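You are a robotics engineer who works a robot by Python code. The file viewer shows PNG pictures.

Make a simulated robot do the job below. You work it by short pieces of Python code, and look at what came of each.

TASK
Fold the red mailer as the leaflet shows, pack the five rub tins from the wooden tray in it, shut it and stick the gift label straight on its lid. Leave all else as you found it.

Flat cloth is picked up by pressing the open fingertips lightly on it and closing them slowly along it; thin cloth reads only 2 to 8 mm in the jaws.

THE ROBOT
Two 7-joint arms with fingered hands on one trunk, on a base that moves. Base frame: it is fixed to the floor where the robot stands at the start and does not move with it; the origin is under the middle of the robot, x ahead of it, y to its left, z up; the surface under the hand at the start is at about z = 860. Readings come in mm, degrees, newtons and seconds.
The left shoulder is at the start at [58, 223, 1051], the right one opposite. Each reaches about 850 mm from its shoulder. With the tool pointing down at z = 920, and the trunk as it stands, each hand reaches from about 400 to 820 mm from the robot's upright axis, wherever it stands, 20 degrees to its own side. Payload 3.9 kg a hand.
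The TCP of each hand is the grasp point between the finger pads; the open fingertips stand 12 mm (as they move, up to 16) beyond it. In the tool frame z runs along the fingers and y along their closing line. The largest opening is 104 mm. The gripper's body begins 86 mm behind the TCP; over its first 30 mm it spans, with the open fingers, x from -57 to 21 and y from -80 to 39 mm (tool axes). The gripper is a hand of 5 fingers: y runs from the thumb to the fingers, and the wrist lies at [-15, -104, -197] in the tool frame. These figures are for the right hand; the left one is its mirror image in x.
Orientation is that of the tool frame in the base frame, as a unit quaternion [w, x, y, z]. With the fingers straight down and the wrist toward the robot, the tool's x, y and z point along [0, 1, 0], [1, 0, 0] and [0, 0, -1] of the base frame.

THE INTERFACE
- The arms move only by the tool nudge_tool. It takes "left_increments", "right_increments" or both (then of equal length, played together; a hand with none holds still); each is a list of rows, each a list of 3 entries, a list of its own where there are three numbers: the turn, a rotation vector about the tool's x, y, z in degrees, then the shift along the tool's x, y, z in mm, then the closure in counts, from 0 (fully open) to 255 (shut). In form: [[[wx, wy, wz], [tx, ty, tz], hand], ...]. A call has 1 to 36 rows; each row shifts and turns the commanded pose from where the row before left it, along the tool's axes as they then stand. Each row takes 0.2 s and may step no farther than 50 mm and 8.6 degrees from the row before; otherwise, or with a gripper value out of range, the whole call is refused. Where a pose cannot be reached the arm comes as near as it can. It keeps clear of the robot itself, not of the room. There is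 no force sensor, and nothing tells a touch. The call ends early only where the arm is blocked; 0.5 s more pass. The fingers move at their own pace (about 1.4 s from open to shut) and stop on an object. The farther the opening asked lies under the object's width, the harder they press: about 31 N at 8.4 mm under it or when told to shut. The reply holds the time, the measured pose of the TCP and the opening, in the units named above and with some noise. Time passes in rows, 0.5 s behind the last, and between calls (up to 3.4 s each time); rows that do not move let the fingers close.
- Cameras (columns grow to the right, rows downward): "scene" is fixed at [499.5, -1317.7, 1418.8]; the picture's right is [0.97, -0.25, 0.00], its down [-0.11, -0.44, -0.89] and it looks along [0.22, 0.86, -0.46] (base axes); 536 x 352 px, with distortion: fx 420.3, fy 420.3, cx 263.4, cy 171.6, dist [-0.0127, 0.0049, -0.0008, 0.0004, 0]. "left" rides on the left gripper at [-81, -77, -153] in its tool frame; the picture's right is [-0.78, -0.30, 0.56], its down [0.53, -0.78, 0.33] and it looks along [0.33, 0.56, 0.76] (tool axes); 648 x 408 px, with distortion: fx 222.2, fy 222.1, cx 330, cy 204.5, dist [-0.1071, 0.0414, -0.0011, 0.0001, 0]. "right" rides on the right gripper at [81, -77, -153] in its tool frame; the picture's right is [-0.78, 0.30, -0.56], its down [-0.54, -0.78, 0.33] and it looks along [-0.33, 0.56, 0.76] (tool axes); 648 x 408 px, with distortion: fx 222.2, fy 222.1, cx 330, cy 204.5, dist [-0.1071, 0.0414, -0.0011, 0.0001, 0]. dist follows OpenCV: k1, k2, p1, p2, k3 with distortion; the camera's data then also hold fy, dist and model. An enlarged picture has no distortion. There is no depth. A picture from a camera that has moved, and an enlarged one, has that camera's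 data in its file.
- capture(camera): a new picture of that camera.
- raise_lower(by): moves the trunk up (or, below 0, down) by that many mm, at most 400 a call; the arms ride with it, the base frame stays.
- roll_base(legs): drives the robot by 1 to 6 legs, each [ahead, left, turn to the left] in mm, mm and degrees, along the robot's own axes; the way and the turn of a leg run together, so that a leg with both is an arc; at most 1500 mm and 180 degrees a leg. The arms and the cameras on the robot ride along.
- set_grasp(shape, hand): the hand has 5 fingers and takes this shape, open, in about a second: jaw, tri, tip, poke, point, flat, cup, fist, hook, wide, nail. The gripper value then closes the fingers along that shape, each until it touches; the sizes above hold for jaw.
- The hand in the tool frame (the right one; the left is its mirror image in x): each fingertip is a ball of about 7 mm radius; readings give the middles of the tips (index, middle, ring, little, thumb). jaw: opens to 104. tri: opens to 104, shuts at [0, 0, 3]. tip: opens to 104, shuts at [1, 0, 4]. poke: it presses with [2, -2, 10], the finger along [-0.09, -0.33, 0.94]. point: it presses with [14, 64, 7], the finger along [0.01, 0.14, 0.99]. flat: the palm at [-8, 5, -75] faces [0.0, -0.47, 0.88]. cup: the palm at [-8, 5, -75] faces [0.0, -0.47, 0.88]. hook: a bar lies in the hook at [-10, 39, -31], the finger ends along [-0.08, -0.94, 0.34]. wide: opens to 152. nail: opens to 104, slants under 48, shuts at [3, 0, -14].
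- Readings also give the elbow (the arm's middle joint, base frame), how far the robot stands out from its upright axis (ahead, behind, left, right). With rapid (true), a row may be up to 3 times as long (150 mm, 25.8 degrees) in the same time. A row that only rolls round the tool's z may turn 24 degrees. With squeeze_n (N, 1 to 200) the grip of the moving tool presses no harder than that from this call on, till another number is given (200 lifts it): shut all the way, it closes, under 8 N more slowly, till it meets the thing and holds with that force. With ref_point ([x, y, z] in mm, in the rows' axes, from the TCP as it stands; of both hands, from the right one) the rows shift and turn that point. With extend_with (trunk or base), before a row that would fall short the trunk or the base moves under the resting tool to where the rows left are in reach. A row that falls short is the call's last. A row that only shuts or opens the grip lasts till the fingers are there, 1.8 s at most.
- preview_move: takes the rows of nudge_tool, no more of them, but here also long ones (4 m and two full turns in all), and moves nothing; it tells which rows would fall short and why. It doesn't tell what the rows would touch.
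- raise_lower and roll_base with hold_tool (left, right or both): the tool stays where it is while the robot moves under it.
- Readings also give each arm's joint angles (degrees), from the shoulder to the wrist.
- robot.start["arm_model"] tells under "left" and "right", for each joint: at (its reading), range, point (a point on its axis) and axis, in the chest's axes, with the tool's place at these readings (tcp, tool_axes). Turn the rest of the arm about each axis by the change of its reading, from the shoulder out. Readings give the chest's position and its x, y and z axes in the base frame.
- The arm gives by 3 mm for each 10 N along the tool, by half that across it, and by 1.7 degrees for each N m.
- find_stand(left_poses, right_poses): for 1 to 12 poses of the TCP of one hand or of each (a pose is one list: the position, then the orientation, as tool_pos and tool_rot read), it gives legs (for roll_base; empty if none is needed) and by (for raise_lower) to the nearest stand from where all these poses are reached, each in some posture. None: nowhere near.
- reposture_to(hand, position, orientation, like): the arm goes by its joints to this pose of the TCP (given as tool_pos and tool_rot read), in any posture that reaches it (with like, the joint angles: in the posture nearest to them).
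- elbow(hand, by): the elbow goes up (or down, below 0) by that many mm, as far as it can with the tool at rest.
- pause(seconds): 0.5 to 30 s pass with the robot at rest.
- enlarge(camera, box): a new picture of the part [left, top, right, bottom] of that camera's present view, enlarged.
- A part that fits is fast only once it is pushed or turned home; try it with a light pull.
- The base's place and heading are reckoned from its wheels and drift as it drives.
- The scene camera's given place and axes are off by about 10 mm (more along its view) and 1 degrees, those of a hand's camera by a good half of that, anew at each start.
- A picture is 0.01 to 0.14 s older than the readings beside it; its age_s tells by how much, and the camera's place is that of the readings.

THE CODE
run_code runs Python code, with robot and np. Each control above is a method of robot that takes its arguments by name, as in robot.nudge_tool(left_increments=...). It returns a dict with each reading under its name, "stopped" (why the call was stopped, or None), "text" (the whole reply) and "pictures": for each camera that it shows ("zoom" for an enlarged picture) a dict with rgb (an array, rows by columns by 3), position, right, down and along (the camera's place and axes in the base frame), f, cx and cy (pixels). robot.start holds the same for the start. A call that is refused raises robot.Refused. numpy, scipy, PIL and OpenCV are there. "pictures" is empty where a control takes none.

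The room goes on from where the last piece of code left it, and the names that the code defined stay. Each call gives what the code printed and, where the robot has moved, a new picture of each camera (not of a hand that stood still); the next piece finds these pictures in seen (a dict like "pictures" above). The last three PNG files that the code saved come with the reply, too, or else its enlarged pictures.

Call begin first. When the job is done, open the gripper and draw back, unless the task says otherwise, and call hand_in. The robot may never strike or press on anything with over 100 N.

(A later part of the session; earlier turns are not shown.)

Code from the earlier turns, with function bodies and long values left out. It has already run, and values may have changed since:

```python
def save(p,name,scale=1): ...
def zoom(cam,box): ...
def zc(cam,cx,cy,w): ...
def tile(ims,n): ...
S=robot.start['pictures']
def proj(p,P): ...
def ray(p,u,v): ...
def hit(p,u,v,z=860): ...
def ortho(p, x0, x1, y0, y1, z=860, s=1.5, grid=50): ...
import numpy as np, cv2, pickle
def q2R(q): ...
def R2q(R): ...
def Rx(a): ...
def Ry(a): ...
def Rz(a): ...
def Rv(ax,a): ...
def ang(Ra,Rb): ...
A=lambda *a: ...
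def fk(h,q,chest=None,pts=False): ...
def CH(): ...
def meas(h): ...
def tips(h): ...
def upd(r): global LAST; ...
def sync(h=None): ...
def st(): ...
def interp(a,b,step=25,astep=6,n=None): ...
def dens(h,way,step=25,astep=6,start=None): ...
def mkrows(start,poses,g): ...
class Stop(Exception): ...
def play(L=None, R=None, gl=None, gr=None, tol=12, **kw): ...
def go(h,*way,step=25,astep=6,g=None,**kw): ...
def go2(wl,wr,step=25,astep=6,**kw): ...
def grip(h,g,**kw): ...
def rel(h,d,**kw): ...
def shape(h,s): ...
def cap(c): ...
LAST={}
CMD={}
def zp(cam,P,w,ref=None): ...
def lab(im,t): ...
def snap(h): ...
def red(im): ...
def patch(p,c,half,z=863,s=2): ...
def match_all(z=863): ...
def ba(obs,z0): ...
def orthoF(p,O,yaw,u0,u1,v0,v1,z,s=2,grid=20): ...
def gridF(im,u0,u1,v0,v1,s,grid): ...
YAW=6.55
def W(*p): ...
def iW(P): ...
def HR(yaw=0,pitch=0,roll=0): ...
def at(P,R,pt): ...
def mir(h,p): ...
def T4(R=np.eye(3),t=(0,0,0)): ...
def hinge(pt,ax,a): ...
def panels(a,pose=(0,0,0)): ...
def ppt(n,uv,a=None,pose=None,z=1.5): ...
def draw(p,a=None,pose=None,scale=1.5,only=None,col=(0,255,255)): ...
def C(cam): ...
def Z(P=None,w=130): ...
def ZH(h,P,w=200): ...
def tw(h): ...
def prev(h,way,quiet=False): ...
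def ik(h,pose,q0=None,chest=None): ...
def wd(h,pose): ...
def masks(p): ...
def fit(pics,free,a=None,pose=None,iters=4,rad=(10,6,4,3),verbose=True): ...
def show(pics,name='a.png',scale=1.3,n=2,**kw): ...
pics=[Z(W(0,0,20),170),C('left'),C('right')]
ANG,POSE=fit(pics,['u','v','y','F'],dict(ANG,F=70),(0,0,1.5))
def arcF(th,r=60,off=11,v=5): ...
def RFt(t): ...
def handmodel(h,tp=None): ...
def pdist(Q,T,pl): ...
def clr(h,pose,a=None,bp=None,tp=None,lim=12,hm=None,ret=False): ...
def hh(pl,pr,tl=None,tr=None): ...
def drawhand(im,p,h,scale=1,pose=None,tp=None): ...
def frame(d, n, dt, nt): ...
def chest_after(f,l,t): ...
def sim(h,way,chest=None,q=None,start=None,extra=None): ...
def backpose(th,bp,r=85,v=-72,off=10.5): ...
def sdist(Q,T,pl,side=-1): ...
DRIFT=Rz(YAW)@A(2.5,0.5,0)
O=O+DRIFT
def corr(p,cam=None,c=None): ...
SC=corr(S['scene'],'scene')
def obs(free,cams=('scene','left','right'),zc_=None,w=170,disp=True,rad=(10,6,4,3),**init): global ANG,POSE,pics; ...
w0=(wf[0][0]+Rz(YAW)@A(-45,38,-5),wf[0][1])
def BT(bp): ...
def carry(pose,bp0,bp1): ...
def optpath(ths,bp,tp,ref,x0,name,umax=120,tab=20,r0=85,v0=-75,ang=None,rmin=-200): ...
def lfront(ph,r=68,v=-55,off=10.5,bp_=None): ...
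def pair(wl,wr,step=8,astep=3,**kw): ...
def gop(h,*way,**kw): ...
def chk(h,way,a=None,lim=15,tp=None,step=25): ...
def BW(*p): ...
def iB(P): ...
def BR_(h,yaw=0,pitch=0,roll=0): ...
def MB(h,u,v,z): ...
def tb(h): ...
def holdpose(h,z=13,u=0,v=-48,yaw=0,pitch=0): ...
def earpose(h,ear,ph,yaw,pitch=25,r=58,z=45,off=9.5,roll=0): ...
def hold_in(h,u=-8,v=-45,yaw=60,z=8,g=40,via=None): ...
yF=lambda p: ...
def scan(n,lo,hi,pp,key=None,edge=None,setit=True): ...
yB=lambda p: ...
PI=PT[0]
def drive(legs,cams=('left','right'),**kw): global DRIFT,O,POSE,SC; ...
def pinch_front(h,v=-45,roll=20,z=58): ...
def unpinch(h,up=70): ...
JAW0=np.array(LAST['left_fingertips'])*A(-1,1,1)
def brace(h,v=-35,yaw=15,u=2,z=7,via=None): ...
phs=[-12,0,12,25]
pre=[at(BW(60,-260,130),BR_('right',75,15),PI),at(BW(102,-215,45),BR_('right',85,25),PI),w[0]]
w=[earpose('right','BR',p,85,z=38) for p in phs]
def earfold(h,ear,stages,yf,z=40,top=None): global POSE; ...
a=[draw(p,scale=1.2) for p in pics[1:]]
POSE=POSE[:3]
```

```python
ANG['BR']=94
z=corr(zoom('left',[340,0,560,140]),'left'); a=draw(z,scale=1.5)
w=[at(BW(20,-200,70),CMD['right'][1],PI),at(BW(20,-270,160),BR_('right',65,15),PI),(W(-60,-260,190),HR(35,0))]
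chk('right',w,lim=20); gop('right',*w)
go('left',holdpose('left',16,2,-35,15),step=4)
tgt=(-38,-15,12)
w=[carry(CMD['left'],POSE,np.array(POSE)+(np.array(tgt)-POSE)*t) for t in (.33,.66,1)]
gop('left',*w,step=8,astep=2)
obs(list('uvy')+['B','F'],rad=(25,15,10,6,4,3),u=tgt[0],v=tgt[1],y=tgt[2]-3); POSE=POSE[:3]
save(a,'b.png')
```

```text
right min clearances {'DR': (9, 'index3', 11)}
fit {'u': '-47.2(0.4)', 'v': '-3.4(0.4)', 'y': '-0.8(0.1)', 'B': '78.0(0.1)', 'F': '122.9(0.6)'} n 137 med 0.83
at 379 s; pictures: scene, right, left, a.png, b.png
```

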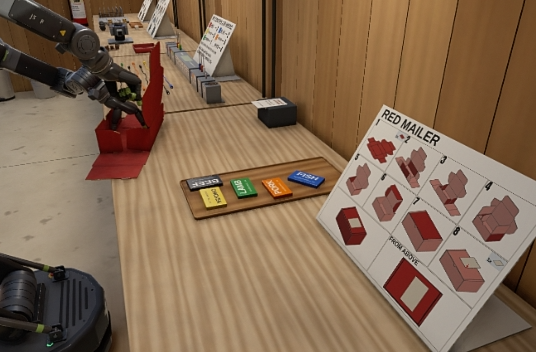

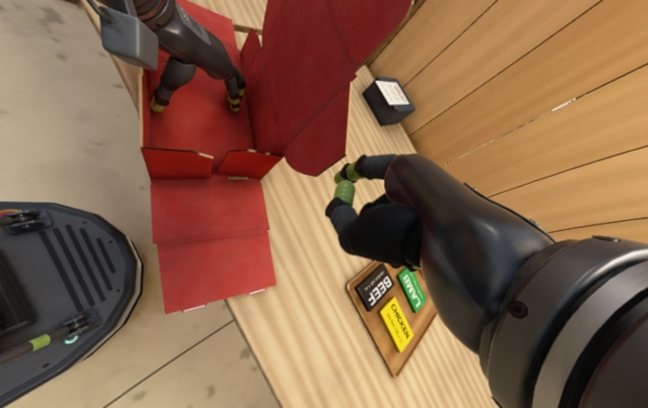

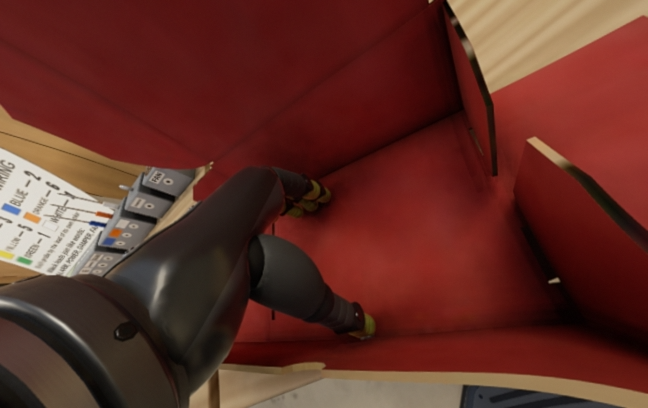

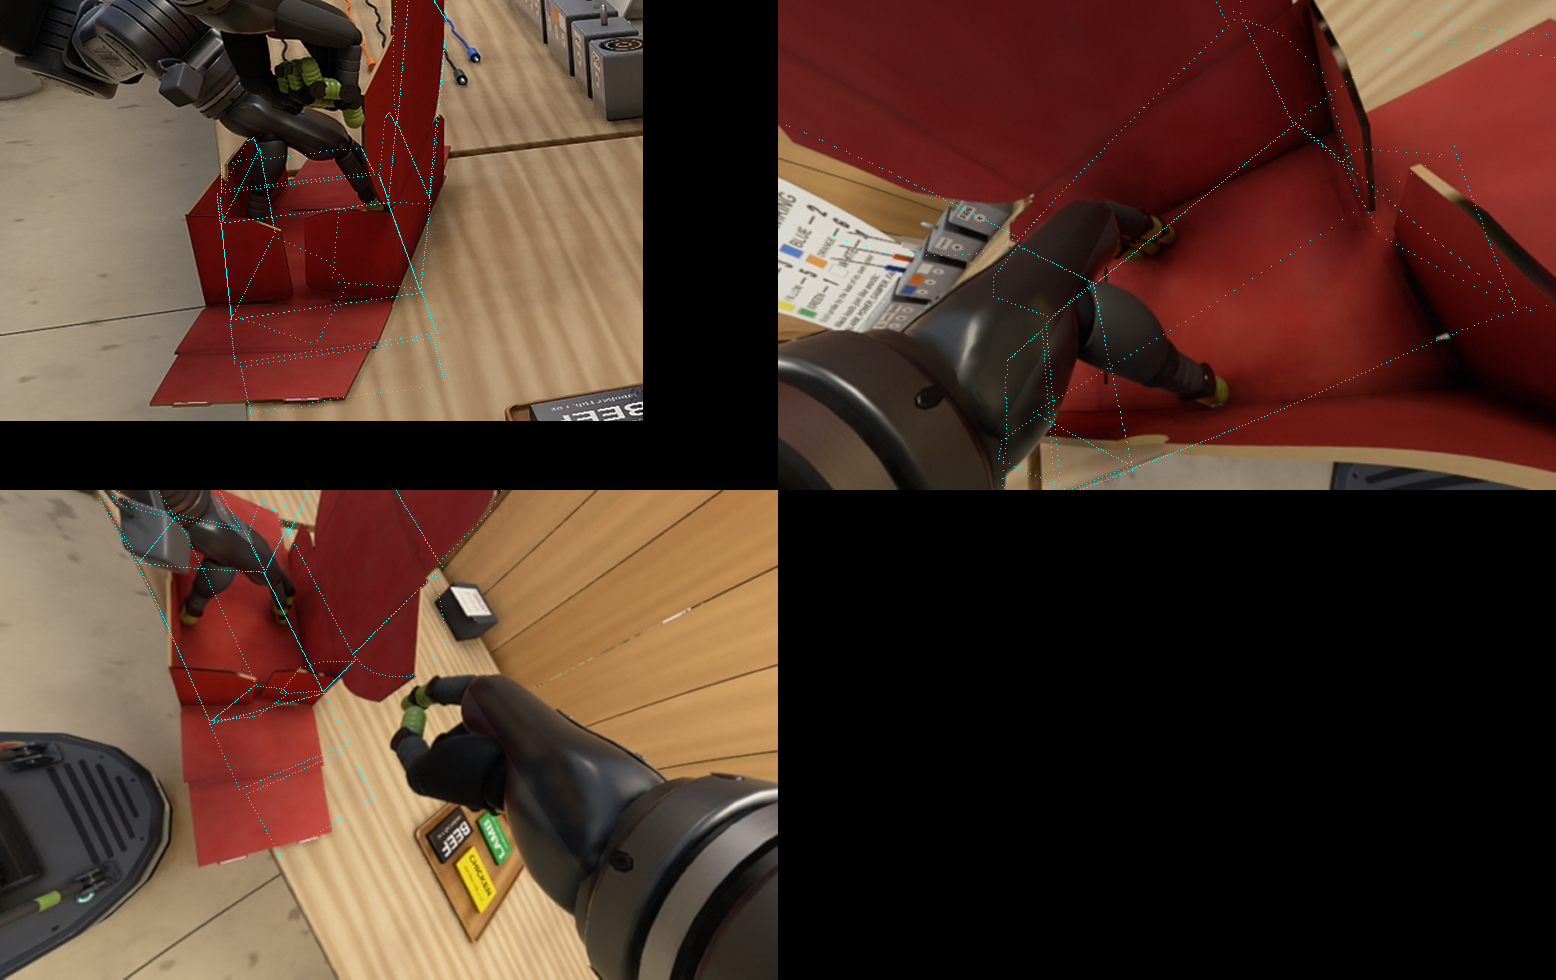

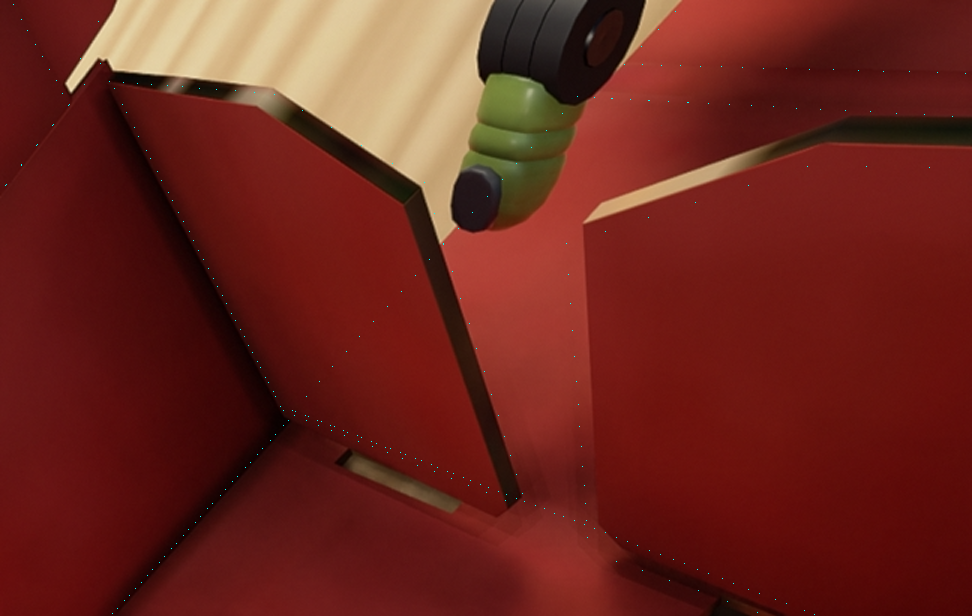

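```python
POSE=(-33.4,-1.5,-18.6); ANG.update(F=89,B=83,BR=96)
obs(list('uvy')+['B','F'],disp=False); POSE=POSE[:3]
p,R=CMD['left']; grip('left',90)
w=[(BW(0,30,30),BR_('left',10)),(BW(-5,35,130),BR_('left',10))]
chk('left',w,lim=15); gop('left',*w,step=15)
pinch_front('left')
tgt=(-38,-15,12)
w=[carry(CMD['left'],POSE,np.array(POSE)+(np.array(tgt)-POSE)*t) for t in (.33,.66,1)]
gop('left',*w,step=8,astep=2)
unpinch('left')
obs(list('uvy')+['B','F'],rad=(25,15,10,6,4,3),u=tgt[0],v=tgt[1],y=tgt[2]-2); POSE=POSE[:3]
```

```text
fit {'u': '-37.9(0.1)', 'v': '-1.9(0.2)', 'y': '-17.5(0.0)', 'B': '83.2(0.1)', 'F': '88.8(0.1)'} n 598 med 0.70
left min clearances {'floor': (5, 'index3', 0), 'F': (2, 'thumb1', 0), 'table': (8, 'index3', 0), 'B': (10, 'middle2', 2), 'lid': (14, 'middle1', 3)}
left min clearances {}
fit {'u': '-40.1(0.1)', 'v': '-10.5(0.1)', 'y': '15.4(0.0)', 'B': '83.6(0.1)', 'F': '90.9(0.3)'} n 681 med 0.86
at 397 s; pictures: scene, left, a.png
```

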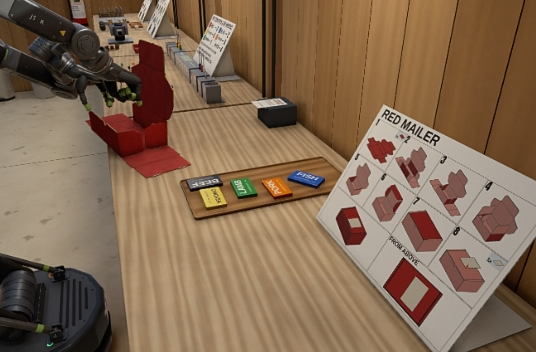

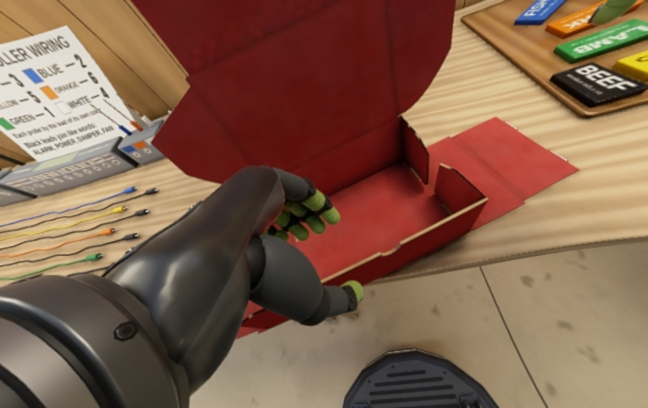

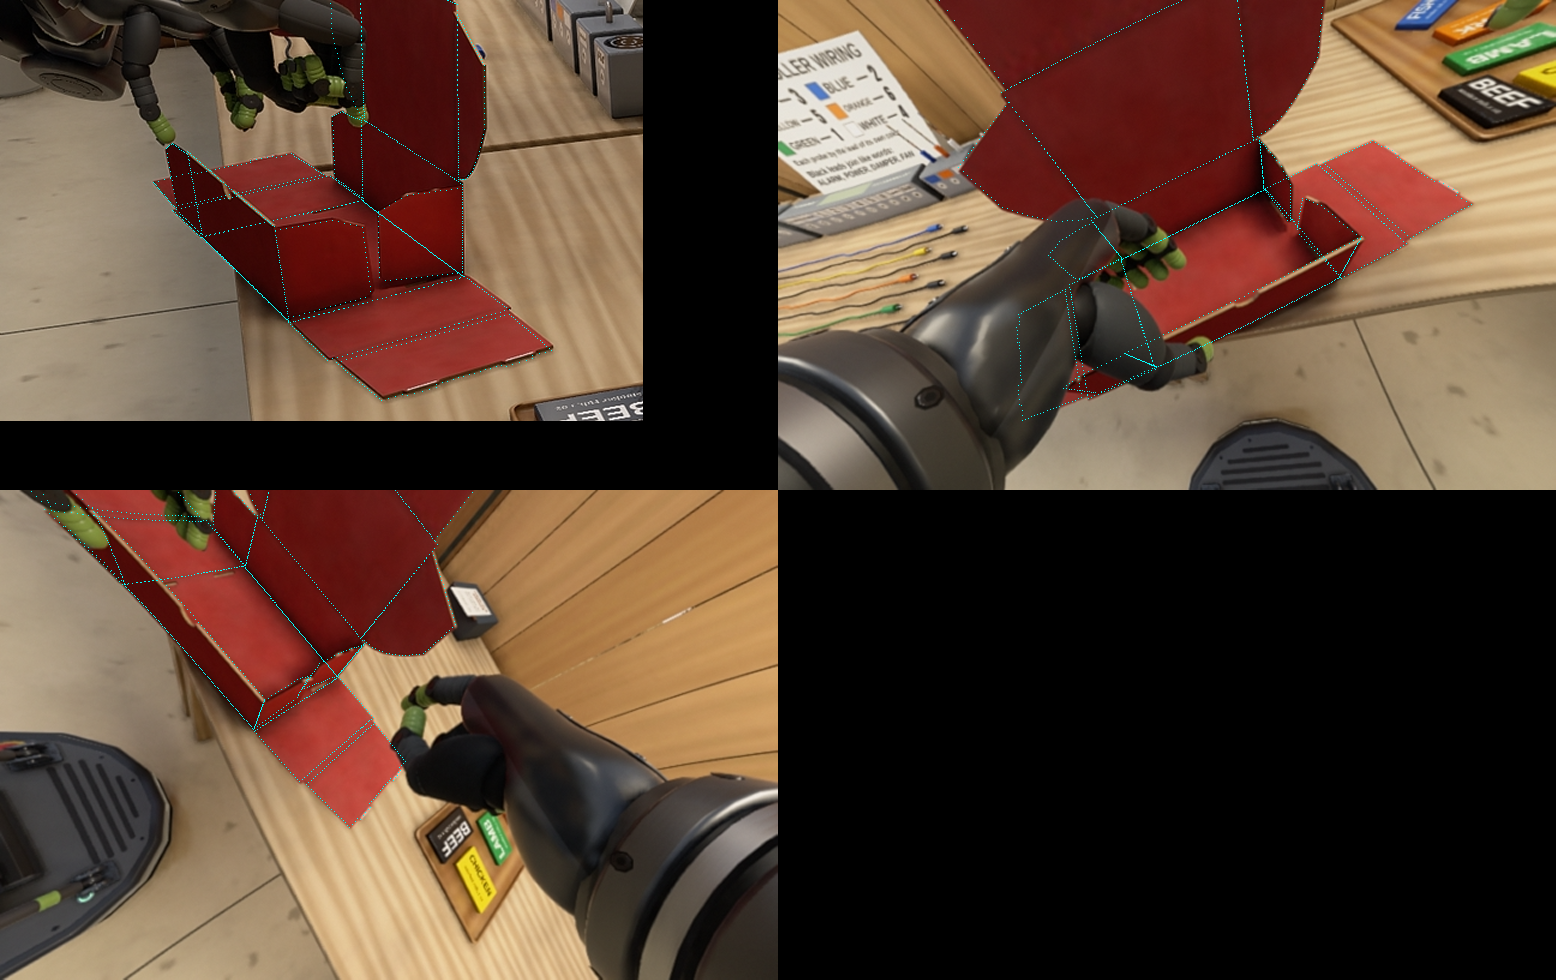

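```python
w=[(BW(-90,150,170),BR_('left',40,0)),(BW(-70,280,150),BR_('left',65,10))]
chk('left',w,lim=25); gop('left',*w)
shape('left','point'); shape('right','jaw'); play(L=[CMD['left']]*4,R=[CMD['right']]*4); print(LAST['left_fingertips'],LAST['right_fingertips'])
brace('right',u=0,via=[(BW(-50,-150,170),BR_('right',20))])
obs(list('uvy')+['B','F'],disp=False); POSE=POSE[:3]
yF=lambda p: np.interp(p,[0,60,138],[76,80,100])
w0=earpose('left','FL',-12,yF(0),z=40)
pre=[(w0[0]+Rz(YAW+POSE[2])@A(0,30,50),w0[1]),w0]
chk('left',pre,lim=25); sim('left',pre+[earpose('left','FL',p,yF(p),z=40) for p in (30,60,90,132)]); st()
show(pics,scale=1.2)
```

```text
left min clearances {}
left hand would fall short: row 3, 4, 5 (row 3: joint 4 at its end (1 is at the shoulder); short by 29.0 mm and 10.0 degrees; another posture of the arm reaches the last pose; with extend_with the robot looks for a place from which the rows are in reach)
Traceback (most recent call last):
  File "code67", line 3, in <module>
    chk('left',w,lim=25); gop('left',*w)
                          ~~~^^^^^^^^^^^
  File "code51", line 3, in gop
    if not prev(h,way,quiet=True): raise Stop()
                                   ^^^^^^^^^^^^
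Stop
at 397 s; pictures: scene
```

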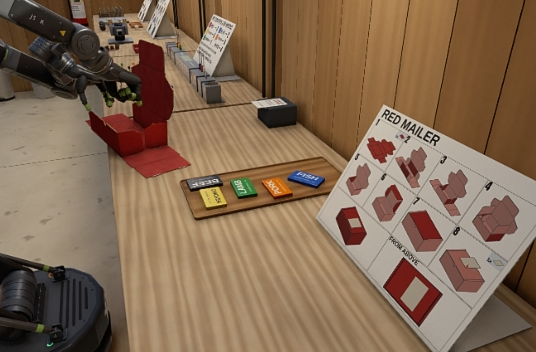

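```python
P0,P1=drive([[-70,0,0]])
def redrift(P0,P1):
    global O,DRIFT,SC,POSE
    d=Rz(YAW)@A(P1[0]-P0[0],P1[1]-P0[1],0); O=O+d; DRIFT=DRIFT+d; SC=corr(S['scene'],'scene'); POSE=(P0[0],P0[1],P1[2])
redrift(P0,P1)
w=[(BW(-80,150,170),BR_('left',40,0)),(BW(-50,280,150),BR_('left',65,10))]
chk('left',w,lim=25); gop('left',*w)
shape('left','point'); shape('right','jaw'); play(L=[CMD['left']]*4,R=[CMD['right']]*4); print(LAST['left_fingertips'],LAST['right_fingertips'])
obs(list('uvy')+['B','F'],disp=False); POSE=POSE[:3]
brace('right',u=0,via=[(BW(-50,-150,170),BR_('right',20))])
obs(list('uvy')+['B','F'],disp=False); POSE=POSE[:3]
yF=lambda p: np.interp(p,[0,60,138],[72,80,100])
w0=earpose('left','FL',-12,yF(0),z=40)
pre=[(w0[0]+Rz(YAW+POSE[2])@A(0,30,70),w0[1]),w0]
chk('left',pre,lim=25); sim('left',pre+[earpose('left','FL',p,yF(p),z=40) for p in (30,60,90,132)]); st()
show(pics,scale=1.2)
```

```text
fit {'u': '-41.0(0.1)', 'v': '-10.4(0.1)', 'y': '15.4(0.0)'} n 392 med 0.76
drive None [-112.2, 9.3, 6.3]
fit {'u': '-40.1(0.1)', 'v': '-10.1(0.1)', 'y': '15.5(0.0)'} n 443 med 0.77
apparent shift [0.9  0.31 0.14 0.   0.   0.  ]
left min clearances {}
[[-14.0, 61.2, 0.3], [9.5, -6.1, -58.2], [25.4, -9.7, -63.0], [36.8, -10.8, -66.5], [-18.5, 30.9, -26.0]] [[5.7, 58.7, 2.4], [-11.2, 58.7, 4.3], [-27.1, 58.7, 0.2], [-41.9, 54.1, -17.3], [-0.3, -59.9, 0.9]]
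fit {'u': '-39.9(0.1)', 'v': '-10.9(0.1)', 'y': '15.7(0.0)', 'B': '84.0(0.1)', 'F': '91.1(0.4)'} n 888 med 0.93
right min clearances {'F': (6, 'thumb1', 16), 'floor': (9, 'thumb3', 16), 'B': (8, 'ring2', 16)}
right hand would fall short: row 4, 5, 6 (row 4: joint 1, 2 at its end (1 is at the shoulder); short by 39.0 mm and 1.0 degrees; another posture of the arm reaches the last pose; with extend_with the robot looks for a place from which the rows are in reach)
Traceback (most recent call last):
  File "code68", line 11, in <module>
    brace('right',u=0,via=[(BW(-50,-150,170),BR_('right',20))])
    ~~~~~^^^^^^^^^^^^^^^^^^^^^^^^^^^^^^^^^^^^^^^^^^^^^^^^^^^^^^
  File "code63", line 7, in brace
    gop(h,*way,step=20); grip(h,0); play(**{h[0].upper():[CMD[h]]*2}); go(h,hp(u,z),step=4); tb(h)
    ~~~^^^^^^^^^^^^^^^^
  File "code51", line 3, in gop
    if not prev(h,way,quiet=True): raise Stop()
                                   ^^^^^^^^^^^^
Stop
at 408 s; pictures: scene, right, left, 483_zoom.png
```

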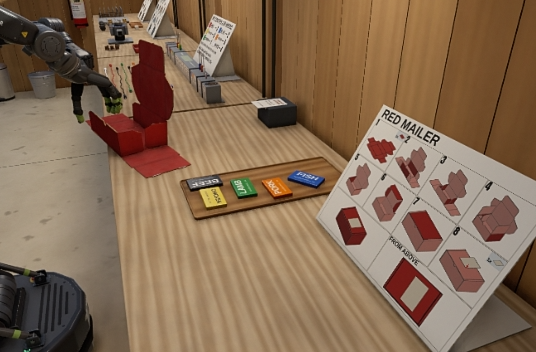

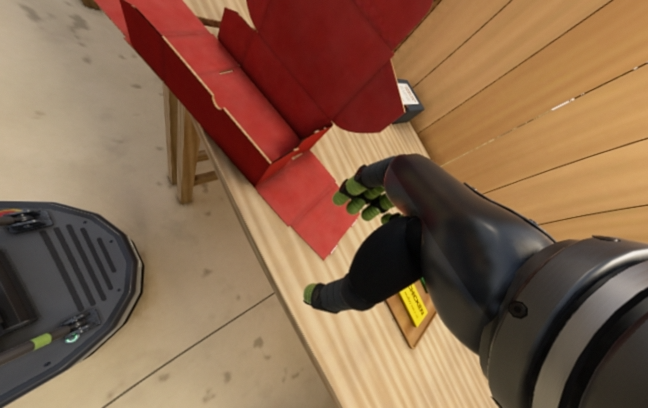

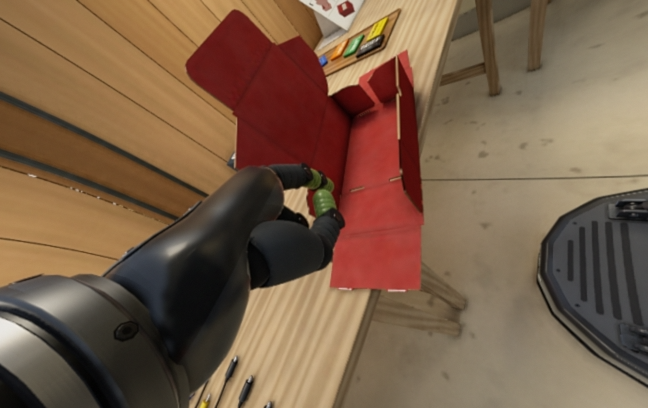

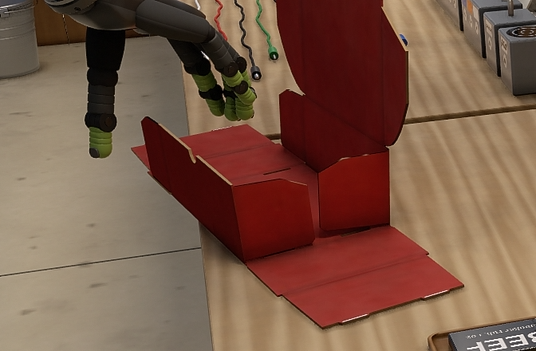

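```python
st(); print(iW(LAST['right_elbow']))
r=upd(robot.elbow(hand='right',by=-200)); print(r['stopped']); st(); print(iW(LAST['right_elbow']))
sync('right')
prev('right',[(BW(-50,-150,170),BR_('right',20)),holdpose('right',125,-12,-35,15),holdpose('right',10,0,-35,15)])
```

```text
left pos [ 255.1  313.9 1008.6] err [-0.01 -0.9   0.6 ] aerr 0.2 w 96.1 point q [43, 81, -35, 123, 97, -53, -14]
right pos [ 343.9 -185.2 1049.9] err [-3.6  1.4  0. ] aerr 0.0 w 74.5 jaw q [-18, 139, 9, 119, 136, -20, -12]
[-441.79 -449.03  545.9 ]
None
left pos [ 255.1  313.6 1008.4] err [-0.01 -1.2   0.4 ] aerr 0.1 w 96.1 point q [43, 80, -36, 123, 97, -52, -14]
right pos [ 343.8 -185.8 1050. ] err [-3.7  0.8  0.1] aerr 0.2 w 73.9 jaw q [-66, 109, 78, 119, 92, -58, 14]
[-431.22 -541.04  365.3 ]
right hand would fall short: row 4, 5 (row 4: joint 1, 2 at its end (1 is at the shoulder); short by 40.0 mm and 1.0 degrees; another posture of the arm reaches the last pose; with extend_with the robot looks for a place from which the rows are in reach)
at 411 s; pictures: scene
```

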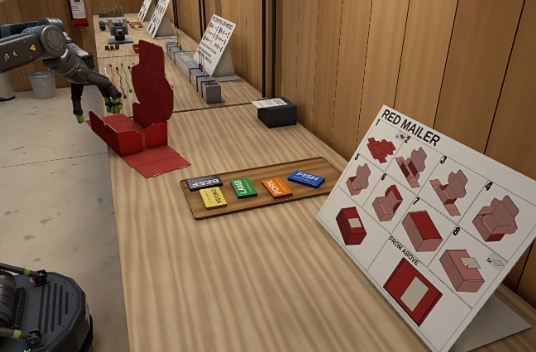

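```python
def repost(h,pose,like):
    r=upd(robot.reposture_to(hand=h,position=[float(x) for x in pose[0]],orientation=R2q(pose[1]),like=[float(x) for x in like])); print(r['stopped']); CMD[h]=(A(pose[0]),pose[1]); st()
tp=(W(-120,-380,260),HR(20,0))
gop('right',tp)
q,e=ik('right',tp,[70,45,-50,105,65,-85,25]); print(q,e)
repost('right',tp,q)
```

```text
[ 70.43  72.4  -37.13 106.53  85.84 -86.32   9.97] 0.012658757554566946
None
left pos [ 254.7  313.6 1008.6] err [-0.41 -1.2   0.6 ] aerr 0.2 w 96.1 point q [78, 85, -65, 124, 104, -52, -13]
right pos [ 371.  -302.9 1118. ] err [ 0.79 -0.79  0.  ] aerr 0.3 w 73.9 jaw q [-30, 105, 56, 105, 103, -70, 9]
at 417 s; pictures: scene, right
```

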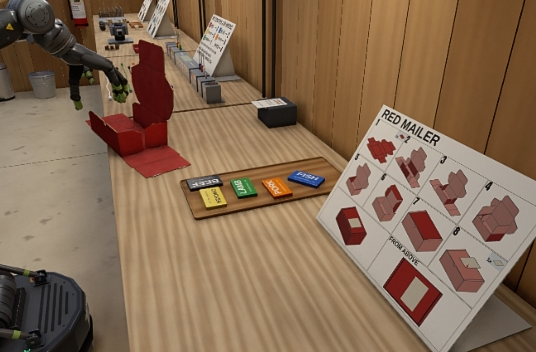

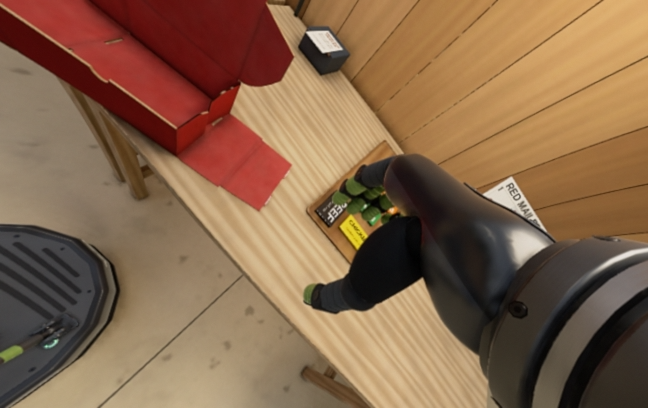

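```python
print(LAST['text'][:1200])
tp=(W(-60,-330,240),HR(5,0))
q,e=ik('right',tp,[70,45,-50,105,65,-85,25]); print(q,e)
repost('right',tp,q); print(iW(LAST['right_elbow']),iW(LAST['left_elbow']))
```

```text
time_s: 417.3
left_tool_pos: [254.7, 313.6, 1008.6]
left_tool_rot: [0.08, 0.914, 0.397, 0.036]
left_gripper_width: 96.1
left_shape: point
left_fingertips: [[-14.0, 61.2, 0.3], [9.5, -6.1, -58.2], [25.4, -9.7, -63.0], [36.8, -10.8, -66.5], [-18.5, 30.9, -26.0]]
left_joint angles: [78.0, 84.7, -64.9, 123.9, 103.5, -52.5, -12.8]
left_elbow: [-99.7, 563.4, 1138.6]
right_tool_pos: [371.0, -302.9, 1118.0]
right_tool_rot: [-0.001, 0.526, 0.851, 0.002]
right_gripper_width: 73.9
right_shape: jaw
right_fingertips: [[6.1, 44.2, 3.9], [-11.5, 45.2, 3.8], [-26.9, 45.4, -0.1], [-41.9, 43.1, -12.6], [-0.3, -44.6, 3.0]]
right_joint angles: [-29.9, 104.7, 56.3, 105.2, 103.0, -70.5, 8.6]
right_elbow: [39.1, -507.3, 1220.1]
trunk travel left (down, up): [-293.0, 98.0]
robot x, y, heading: [-112.1, 9.3, 6.3]
stands out: [521.0, 389.0, 616.0, 606.0]
chest position: [-124.9, 9.2, 1145.7]
chest axes: [[0.9917, 0.1114, -0.0636], [-0.1117, 0.9937, 0.0001], [0.0632, 0.007, 0.998]]
[ 79.92  56.92 -42.15 103.5   68.68 -96.05  30.01] 0.0034780597285781253
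None
left pos [ 254.9  314.1 1008.3] err [-0.21 -0.7   0.3 ] aerr 0.2 w 96.1 point q [78, 85, -65, 124, 103, -52, -13]
right pos [ 424.8 -245.9 1098.8] err [ 0.68 -0.3   0.8 ] aerr 0.3 w 73.9 jaw q [-25, 125, 36, 104, 100, -53, 34]
[-430.1  -498.89  454.  ] [-486.78  532.81  281.6 ]
at 422 s; pictures: scene, right
```

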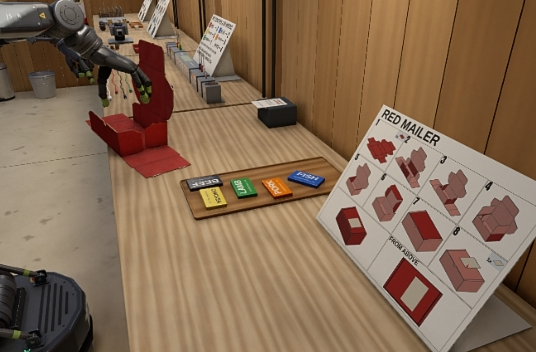

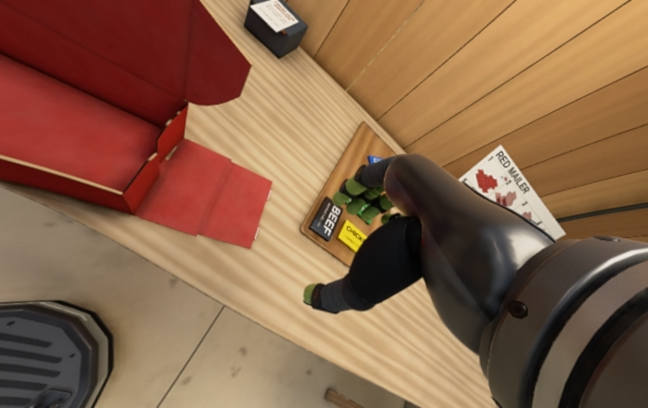

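```python
q0=np.array(LAST['right_joint angles']); q1=np.array([70,62,-42,110,70,-85,20.])
for t in np.linspace(0,1,9):
    qq=q0+(q1-q0)*t; p,R,P=fk('right',qq,pts=True); print(np.round(qq),np.round(iW(p)),np.round(iW(P[3])),np.round(R[:,2],2))
```

```text
[-25. 125.  36. 104. 100. -53.  34.] [ -61. -330.  241.] [-430. -498.  454.] [ 0. -0. -1.]
[-13. 117.  27. 105.  96. -57.  32.] [ -85. -407.  251.] [-477. -525.  434.] [ 0.03 -0.02 -1.  ]
[ -2. 109.  17. 105.  92. -61.  31.] [-110. -459.  242.] [-511. -544.  400.] [ 0.04 -0.01 -1.  ]
[ 10. 102.   7. 106.  89. -65.  29.] [-128. -484.  221.] [-529. -558.  357.] [ 0.03  0.03 -1.  ]
[ 22.  94.  -3. 107.  85. -69.  27.] [-133. -484.  195.] [-528. -564.  312.] [ 0.01  0.06 -1.  ]
[ 34.  86. -13. 108.  81. -73.  25.] [-126. -463.  174.] [-509. -564.  273.] [-0.01  0.09 -1.  ]
[ 46.  78. -22. 108.  78. -77.  24.] [-109. -424.  164.] [-475. -556.  244.] [-0.01  0.08 -1.  ]
[ 58.  70. -32. 109.  74. -81.  22.] [ -89. -375.  168.] [-430. -541.  230.] [-0.    0.03 -1.  ]
[ 70.  62. -42. 110.  70. -85.  20.] [ -71. -321.  186.] [-382. -520.  235.] [ 0.05 -0.06 -1.  ]
at 422 s; pictures: none, as the robot has not moved
```

```python
for t in (0.25,0.5,0.75,1):
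    qq=q0+(q1-q0)*t; repost('right',fk('right',qq),qq)
sync()
print(iW(LAST['right_elbow']),LAST['chest position'])
```

```text
None
left pos [ 254.7  313.8 1008.4] err [-0.41 -1.    0.4 ] aerr 0.2 w 96.1 point q [78, 85, -65, 124, 103, -52, -13]
right pos [ 390.  -380.1 1101.4] err [ 0.94 -1.03  1.15] aerr 0.1 w 73.9 jaw q [-1, 109, 17, 106, 92, -62, 31]
None
left pos [ 254.   314.  1008.5] err [-1.11 -0.8   0.5 ] aerr 0.2 w 96.1 point q [78, 85, -65, 124, 103, -52, -13]
right pos [ 368.  -408.4 1054.3] err [-0.53 -0.62  0.7 ] aerr 0.4 w 73.9 jaw q [23, 98, -7, 107, 87, -64, 27]
None
left pos [ 254.2  314.  1008.5] err [-0.91 -0.8   0.5 ] aerr 0.2 w 96.1 point q [78, 85, -65, 124, 103, -52, -13]
right pos [ 385.3 -345.3 1023.2] err [-0.01  0.17 -0.2 ] aerr 0.2 w 73.9 jaw q [45, 78, -20, 109, 78, -78, 24]
None
left pos [ 255.   314.5 1008.6] err [-0.11 -0.3   0.6 ] aerr 0.2 w 96.1 point q [78, 85, -65, 124, 103, -52, -13]
right pos [ 412.7 -240.  1041.6] err [ 1.35 -1.25 -0.02] aerr 0.2 w 73.9 jaw q [68, 62, -40, 110, 70, -86, 20]
[-381.2 -519.2  234.5] [-127.1, 10.7, 1148.4]
at 428 s; pictures: scene, right
```

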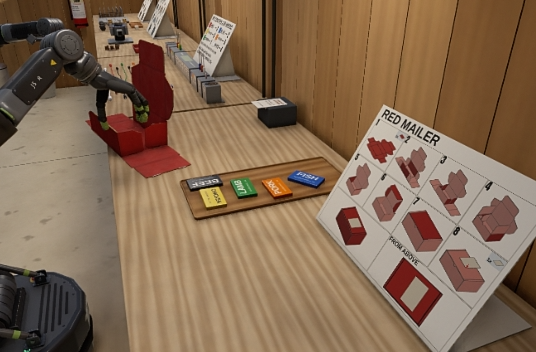

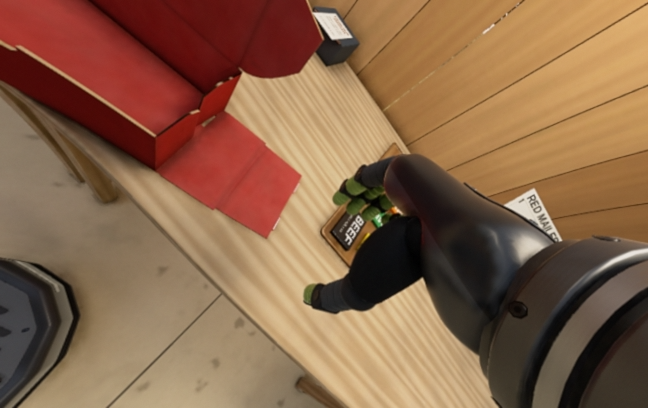

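```python
r=upd(robot.raise_lower(by=50)); sync(); print(LAST['chest position'])
obs(list('uvy')+['B','F'],disp=False); POSE=POSE[:3]
brace('right',u=0,via=[(BW(-50,-150,170),BR_('right',20))])
obs(list('uvy')+['B','F'],disp=False); POSE=POSE[:3]
yF=lambda p: np.interp(p,[0,60,138],[66,78,100])
w0=earpose('left','FL',-12,yF(0),z=40)
pre=[(w0[0]+Rz(YAW+POSE[2])@A(0,30,70),w0[1]),w0]
chk('left',pre,lim=25); sim('left',pre+[earpose('left','FL',p,yF(p),z=40) for p in (30,60,90,132)])
gop('left',*pre,step=20); st()
obs(list('uvy')+['B','F','FL']); POSE=POSE[:3]
```

```text
[-136.0, 7.7, 1197.5]
fit {'u': '-39.8(0.1)', 'v': '-10.1(0.2)', 'y': '15.7(0.0)', 'B': '84.1(0.1)', 'F': '90.9(0.4)'} n 777 med 1.11
right min clearances {'F': (6, 'thumb1', 17), 'floor': (9, 'thumb3', 17), 'B': (8, 'ring2', 17)}
right tips B [[57.0, -14.0, 13.0], [61.0, -30.0, 12.0], [66.0, -45.0, 16.0], [69.0, -60.0, 35.0], [-55.0, -49.0, 11.0]] err [2.6 0.7 7.3] aerr 1.5
fit {'u': '-38.7(0.1)', 'v': '-12.3(0.2)', 'y': '15.8(0.0)', 'B': '83.3(0.1)', 'F': '90.1(0.3)'} n 621 med 0.72
left min clearances {'FL': (12, 'index3', 9)}
[ 31  88 -55 131  91 -11 -22] e 0.0 wd 297 elb [-526  537  320] 
[ 20  75 -52 125  63 -12  -5] e 0.1 wd 326 elb [-506  522  247] 
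[ 18  66 -38 113 101 -27 -46] e 0.1 wd 382 elb [-493  504  203] 
[ 25  58 -38 103 105 -39 -55] e 0.0 wd 424 elb [-460  480  176] 
[ 34  49 -40  92 108 -51 -63] e 0.0 wd 466 elb [-417  449  158] 
[ 42  39 -44  81 109 -62 -70] e 0.0 wd 504 elb [-368  407  150] 
left pos [223.1 234.9 877. ] err [-2.26  0.48  0.75] aerr 0.2 w 96.1 point q [22, 76, -54, 126, 60, -11, -2]
right pos [422.9  43.2 872.1] err [1.94 1.09 7.1 ] aerr 1.5 w 99.2 jaw q [51, 21, -55, 91, 36, -69, 23]
fit {'u': '-39.1(0.1)', 'v': '-11.4(0.2)', 'y': '15.8(0.0)', 'B': '82.6(0.1)', 'F': '90.1(0.2)', 'FL': '-0.9(0.5)'} n 571 med 0.70
at 441 s; pictures: scene, right, left, a.png
```

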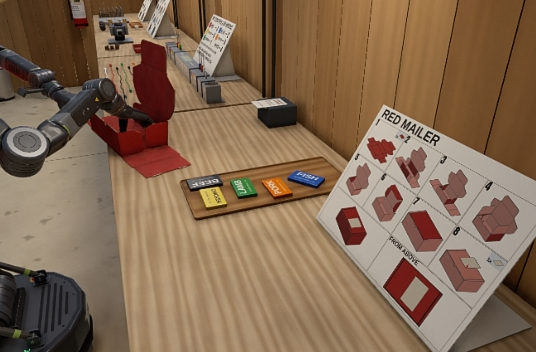

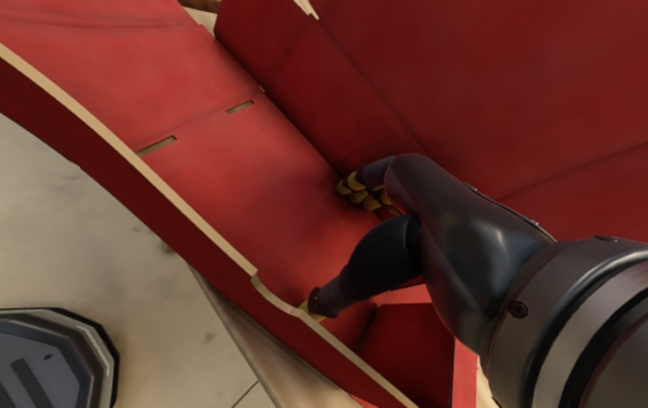

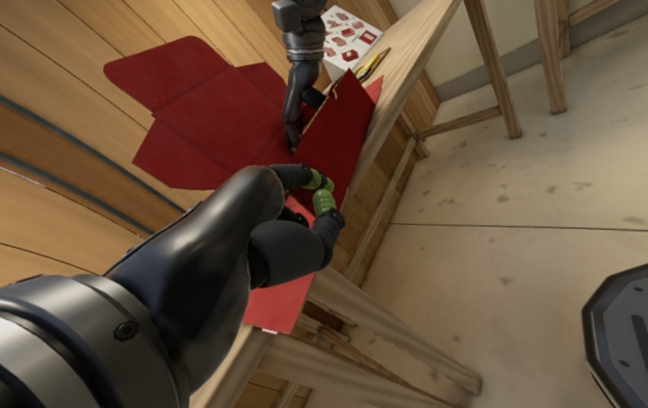

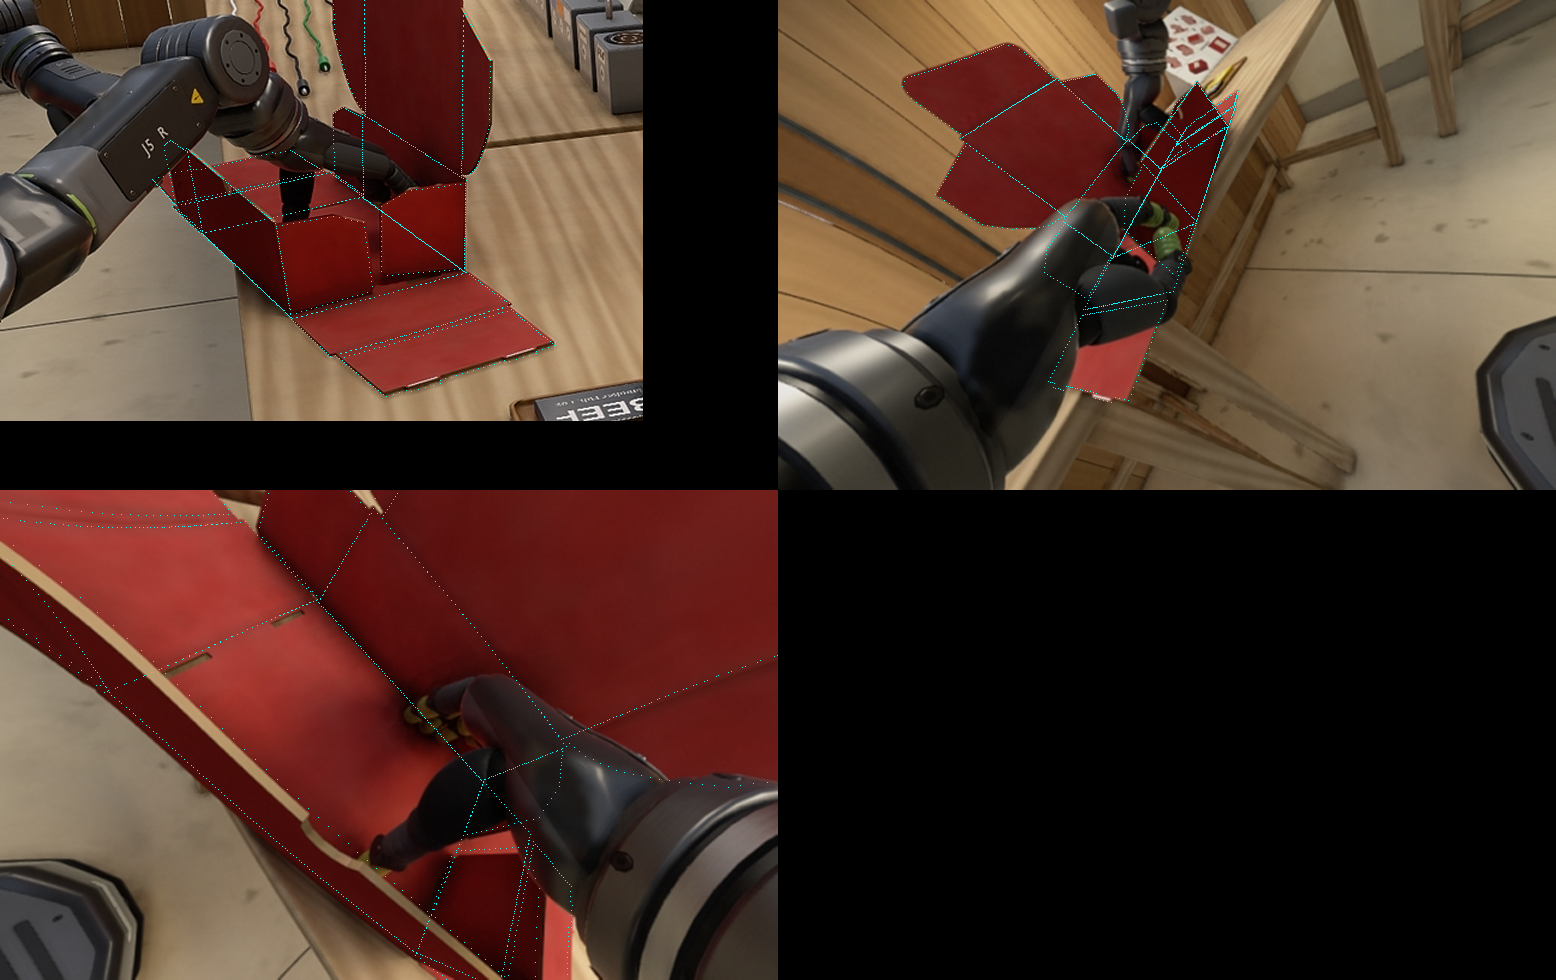

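```python
ANG['FL']=0; ANG['F']=89
earfold('left','FL',[[0,12,25],[35,45,60],[75,90,105],[120,131]],yF); tb('left')
a=[draw(p,scale=1.2) for p in pics[1:]]
go('left',*[earpose('left','FL',p,yF(p),z=40) for p in (120,105,90,75)],step=12)
ANG['FL']=93; obs(list('uvy')+['B'],disp=False); POSE=POSE[:3]; scan('F',78,98,[pics[2]])
save(tile(a+[draw(p,scale=1.2) for p in pics[1:]],2),'a.png')
```

```text
fit {'u': '-36.9(0.1)', 'v': '-9.5(0.2)', 'y': '15.1(0.0)', 'B': '83.0(0.1)'} n 585 med 0.81
fit {'u': '-37.9(0.1)', 'v': '-9.9(0.2)', 'y': '15.2(0.0)', 'B': '82.6(0.0)'} n 598 med 0.87
fit {'u': '-37.4(0.1)', 'v': '-10.2(0.2)', 'y': '15.1(0.0)', 'B': '82.6(0.0)'} n 573 med 0.69
fit {'u': '-37.7(0.1)', 'v': '-11.4(0.2)', 'y': '15.2(0.0)', 'B': '82.6(0.1)'} n 475 med 0.95
left tips B [[-28.0, 80.0, 46.0], [6.0, 162.0, 71.0], [23.0, 165.0, 73.0], [35.0, 166.0, 76.0], [-28.0, 119.0, 57.0]] err [-1.1  1.1  1.5] aerr 0.3
fit {'u': '-37.2(0.1)', 'v': '-9.8(0.2)', 'y': '15.2(0.0)', 'B': '82.9(0.1)'} n 608 med 0.87
scan F 83.5 score 19.9
at 458 s; pictures: scene, right, left, a.png
```

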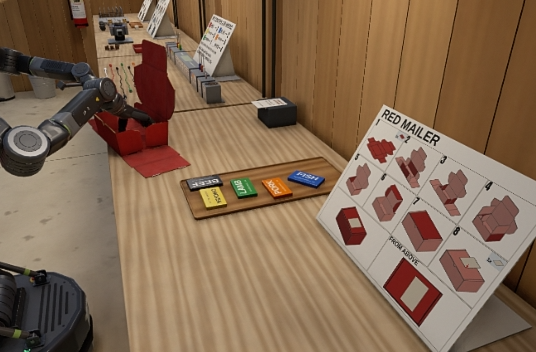

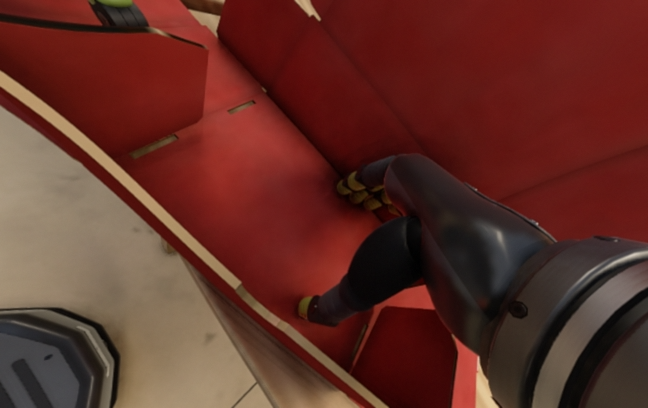

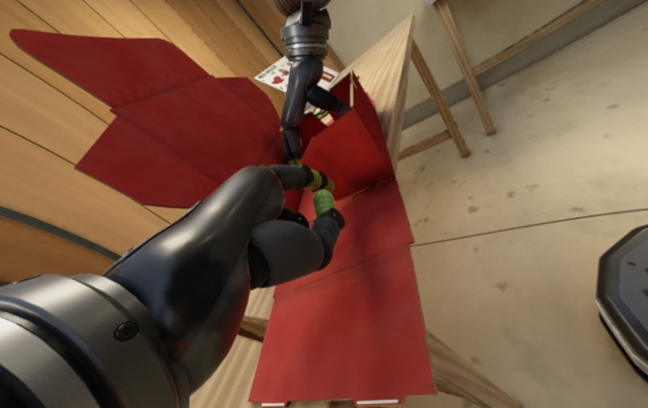

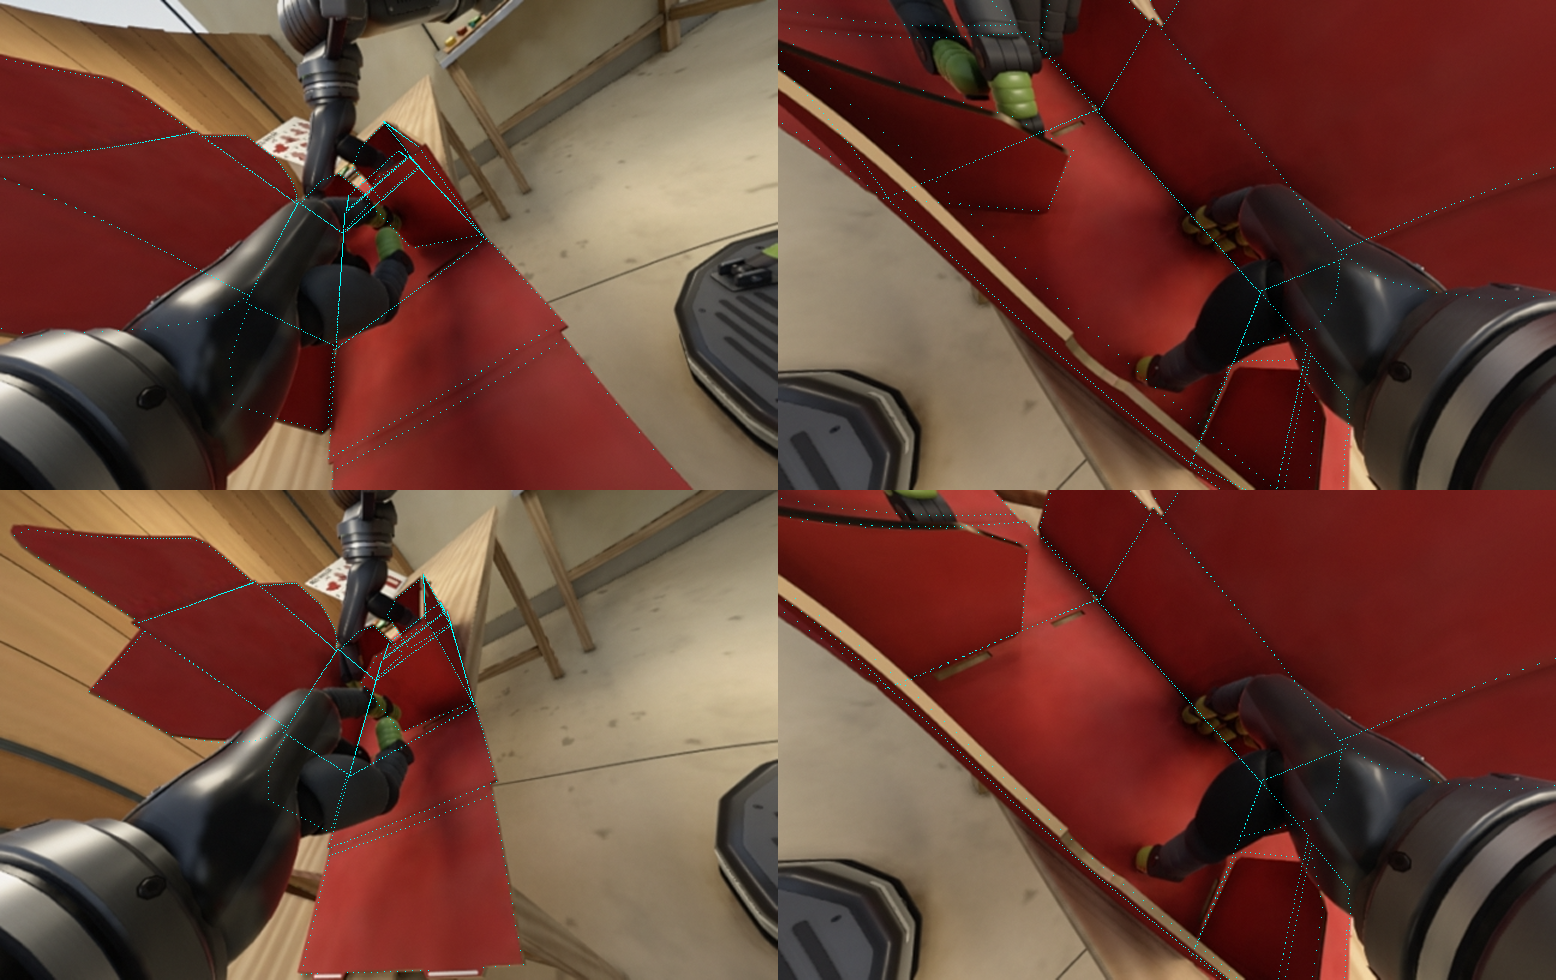

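```python
PIL_=mir('left',PI)
w0=earpose('left','BL',-12,85,z=38)
pre=[at(BW(0,208,50),BR_('left',82,25),PIL_),at(BW(104,212,45),BR_('left',85,25),PIL_),w0]
chk('left',pre,lim=25); sim('left',pre); gop('left',*pre,step=15)
earfold('left','BL',[[0,12,25],[35,45,60],[75,90,105],[120,129]],yB); tb('left')
a=[draw(p,scale=1.2) for p in pics[1:]]
go('left',*[earpose('left','BL',p,yB(p),z=40) for p in (120,105,90,75)],step=12)
ANG['BL']=94; obs(list('uvy')+['B'],disp=False); POSE=POSE[:3]; scan('F',78,98,[pics[2]])
save(tile(a+[draw(p,scale=1.2) for p in pics[1:]],2),'a.png')
```

```text
left min clearances {'BL': (8, 'index2', 10)}
[ 35  62 -46  89 127 -50 -76] e 0.0 wd 478 elb [-445  494  211] 
[ 54  44 -48  50 124 -70 -87] e 0.0 wd 587 elb [-345  425  200] 
[ 54  40 -50  53 122 -65 -84] e 0.0 wd 583 elb [-334  409  192] 
fit {'u': '-37.1(0.1)', 'v': '-10.8(0.2)', 'y': '15.2(0.0)', 'B': '84.1(0.1)'} n 556 med 0.94
fit {'u': '-37.2(0.1)', 'v': '-9.3(0.2)', 'y': '15.2(0.0)', 'B': '83.3(0.1)'} n 548 med 1.02
fit {'u': '-36.3(0.1)', 'v': '-10.2(0.2)', 'y': '15.0(0.0)', 'B': '82.8(0.1)'} n 535 med 0.92
fit {'u': '-36.3(0.1)', 'v': '-8.5(0.2)', 'y': '15.1(0.0)', 'B': '81.4(0.1)'} n 549 med 0.96
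left tips B [[29.0, 78.0, 52.0], [24.0, 169.0, 76.0], [38.0, 179.0, 79.0], [48.0, 185.0, 81.0], [12.0, 115.0, 62.0]] err [-2.   2.5  1.3] aerr 0.2
fit {'u': '-36.6(0.1)', 'v': '-9.8(0.2)', 'y': '15.1(0.0)', 'B': '79.8(0.0)'} n 598 med 0.94
scan F 83.0 score 19.9
at 479 s; pictures: scene, left, a.png
```

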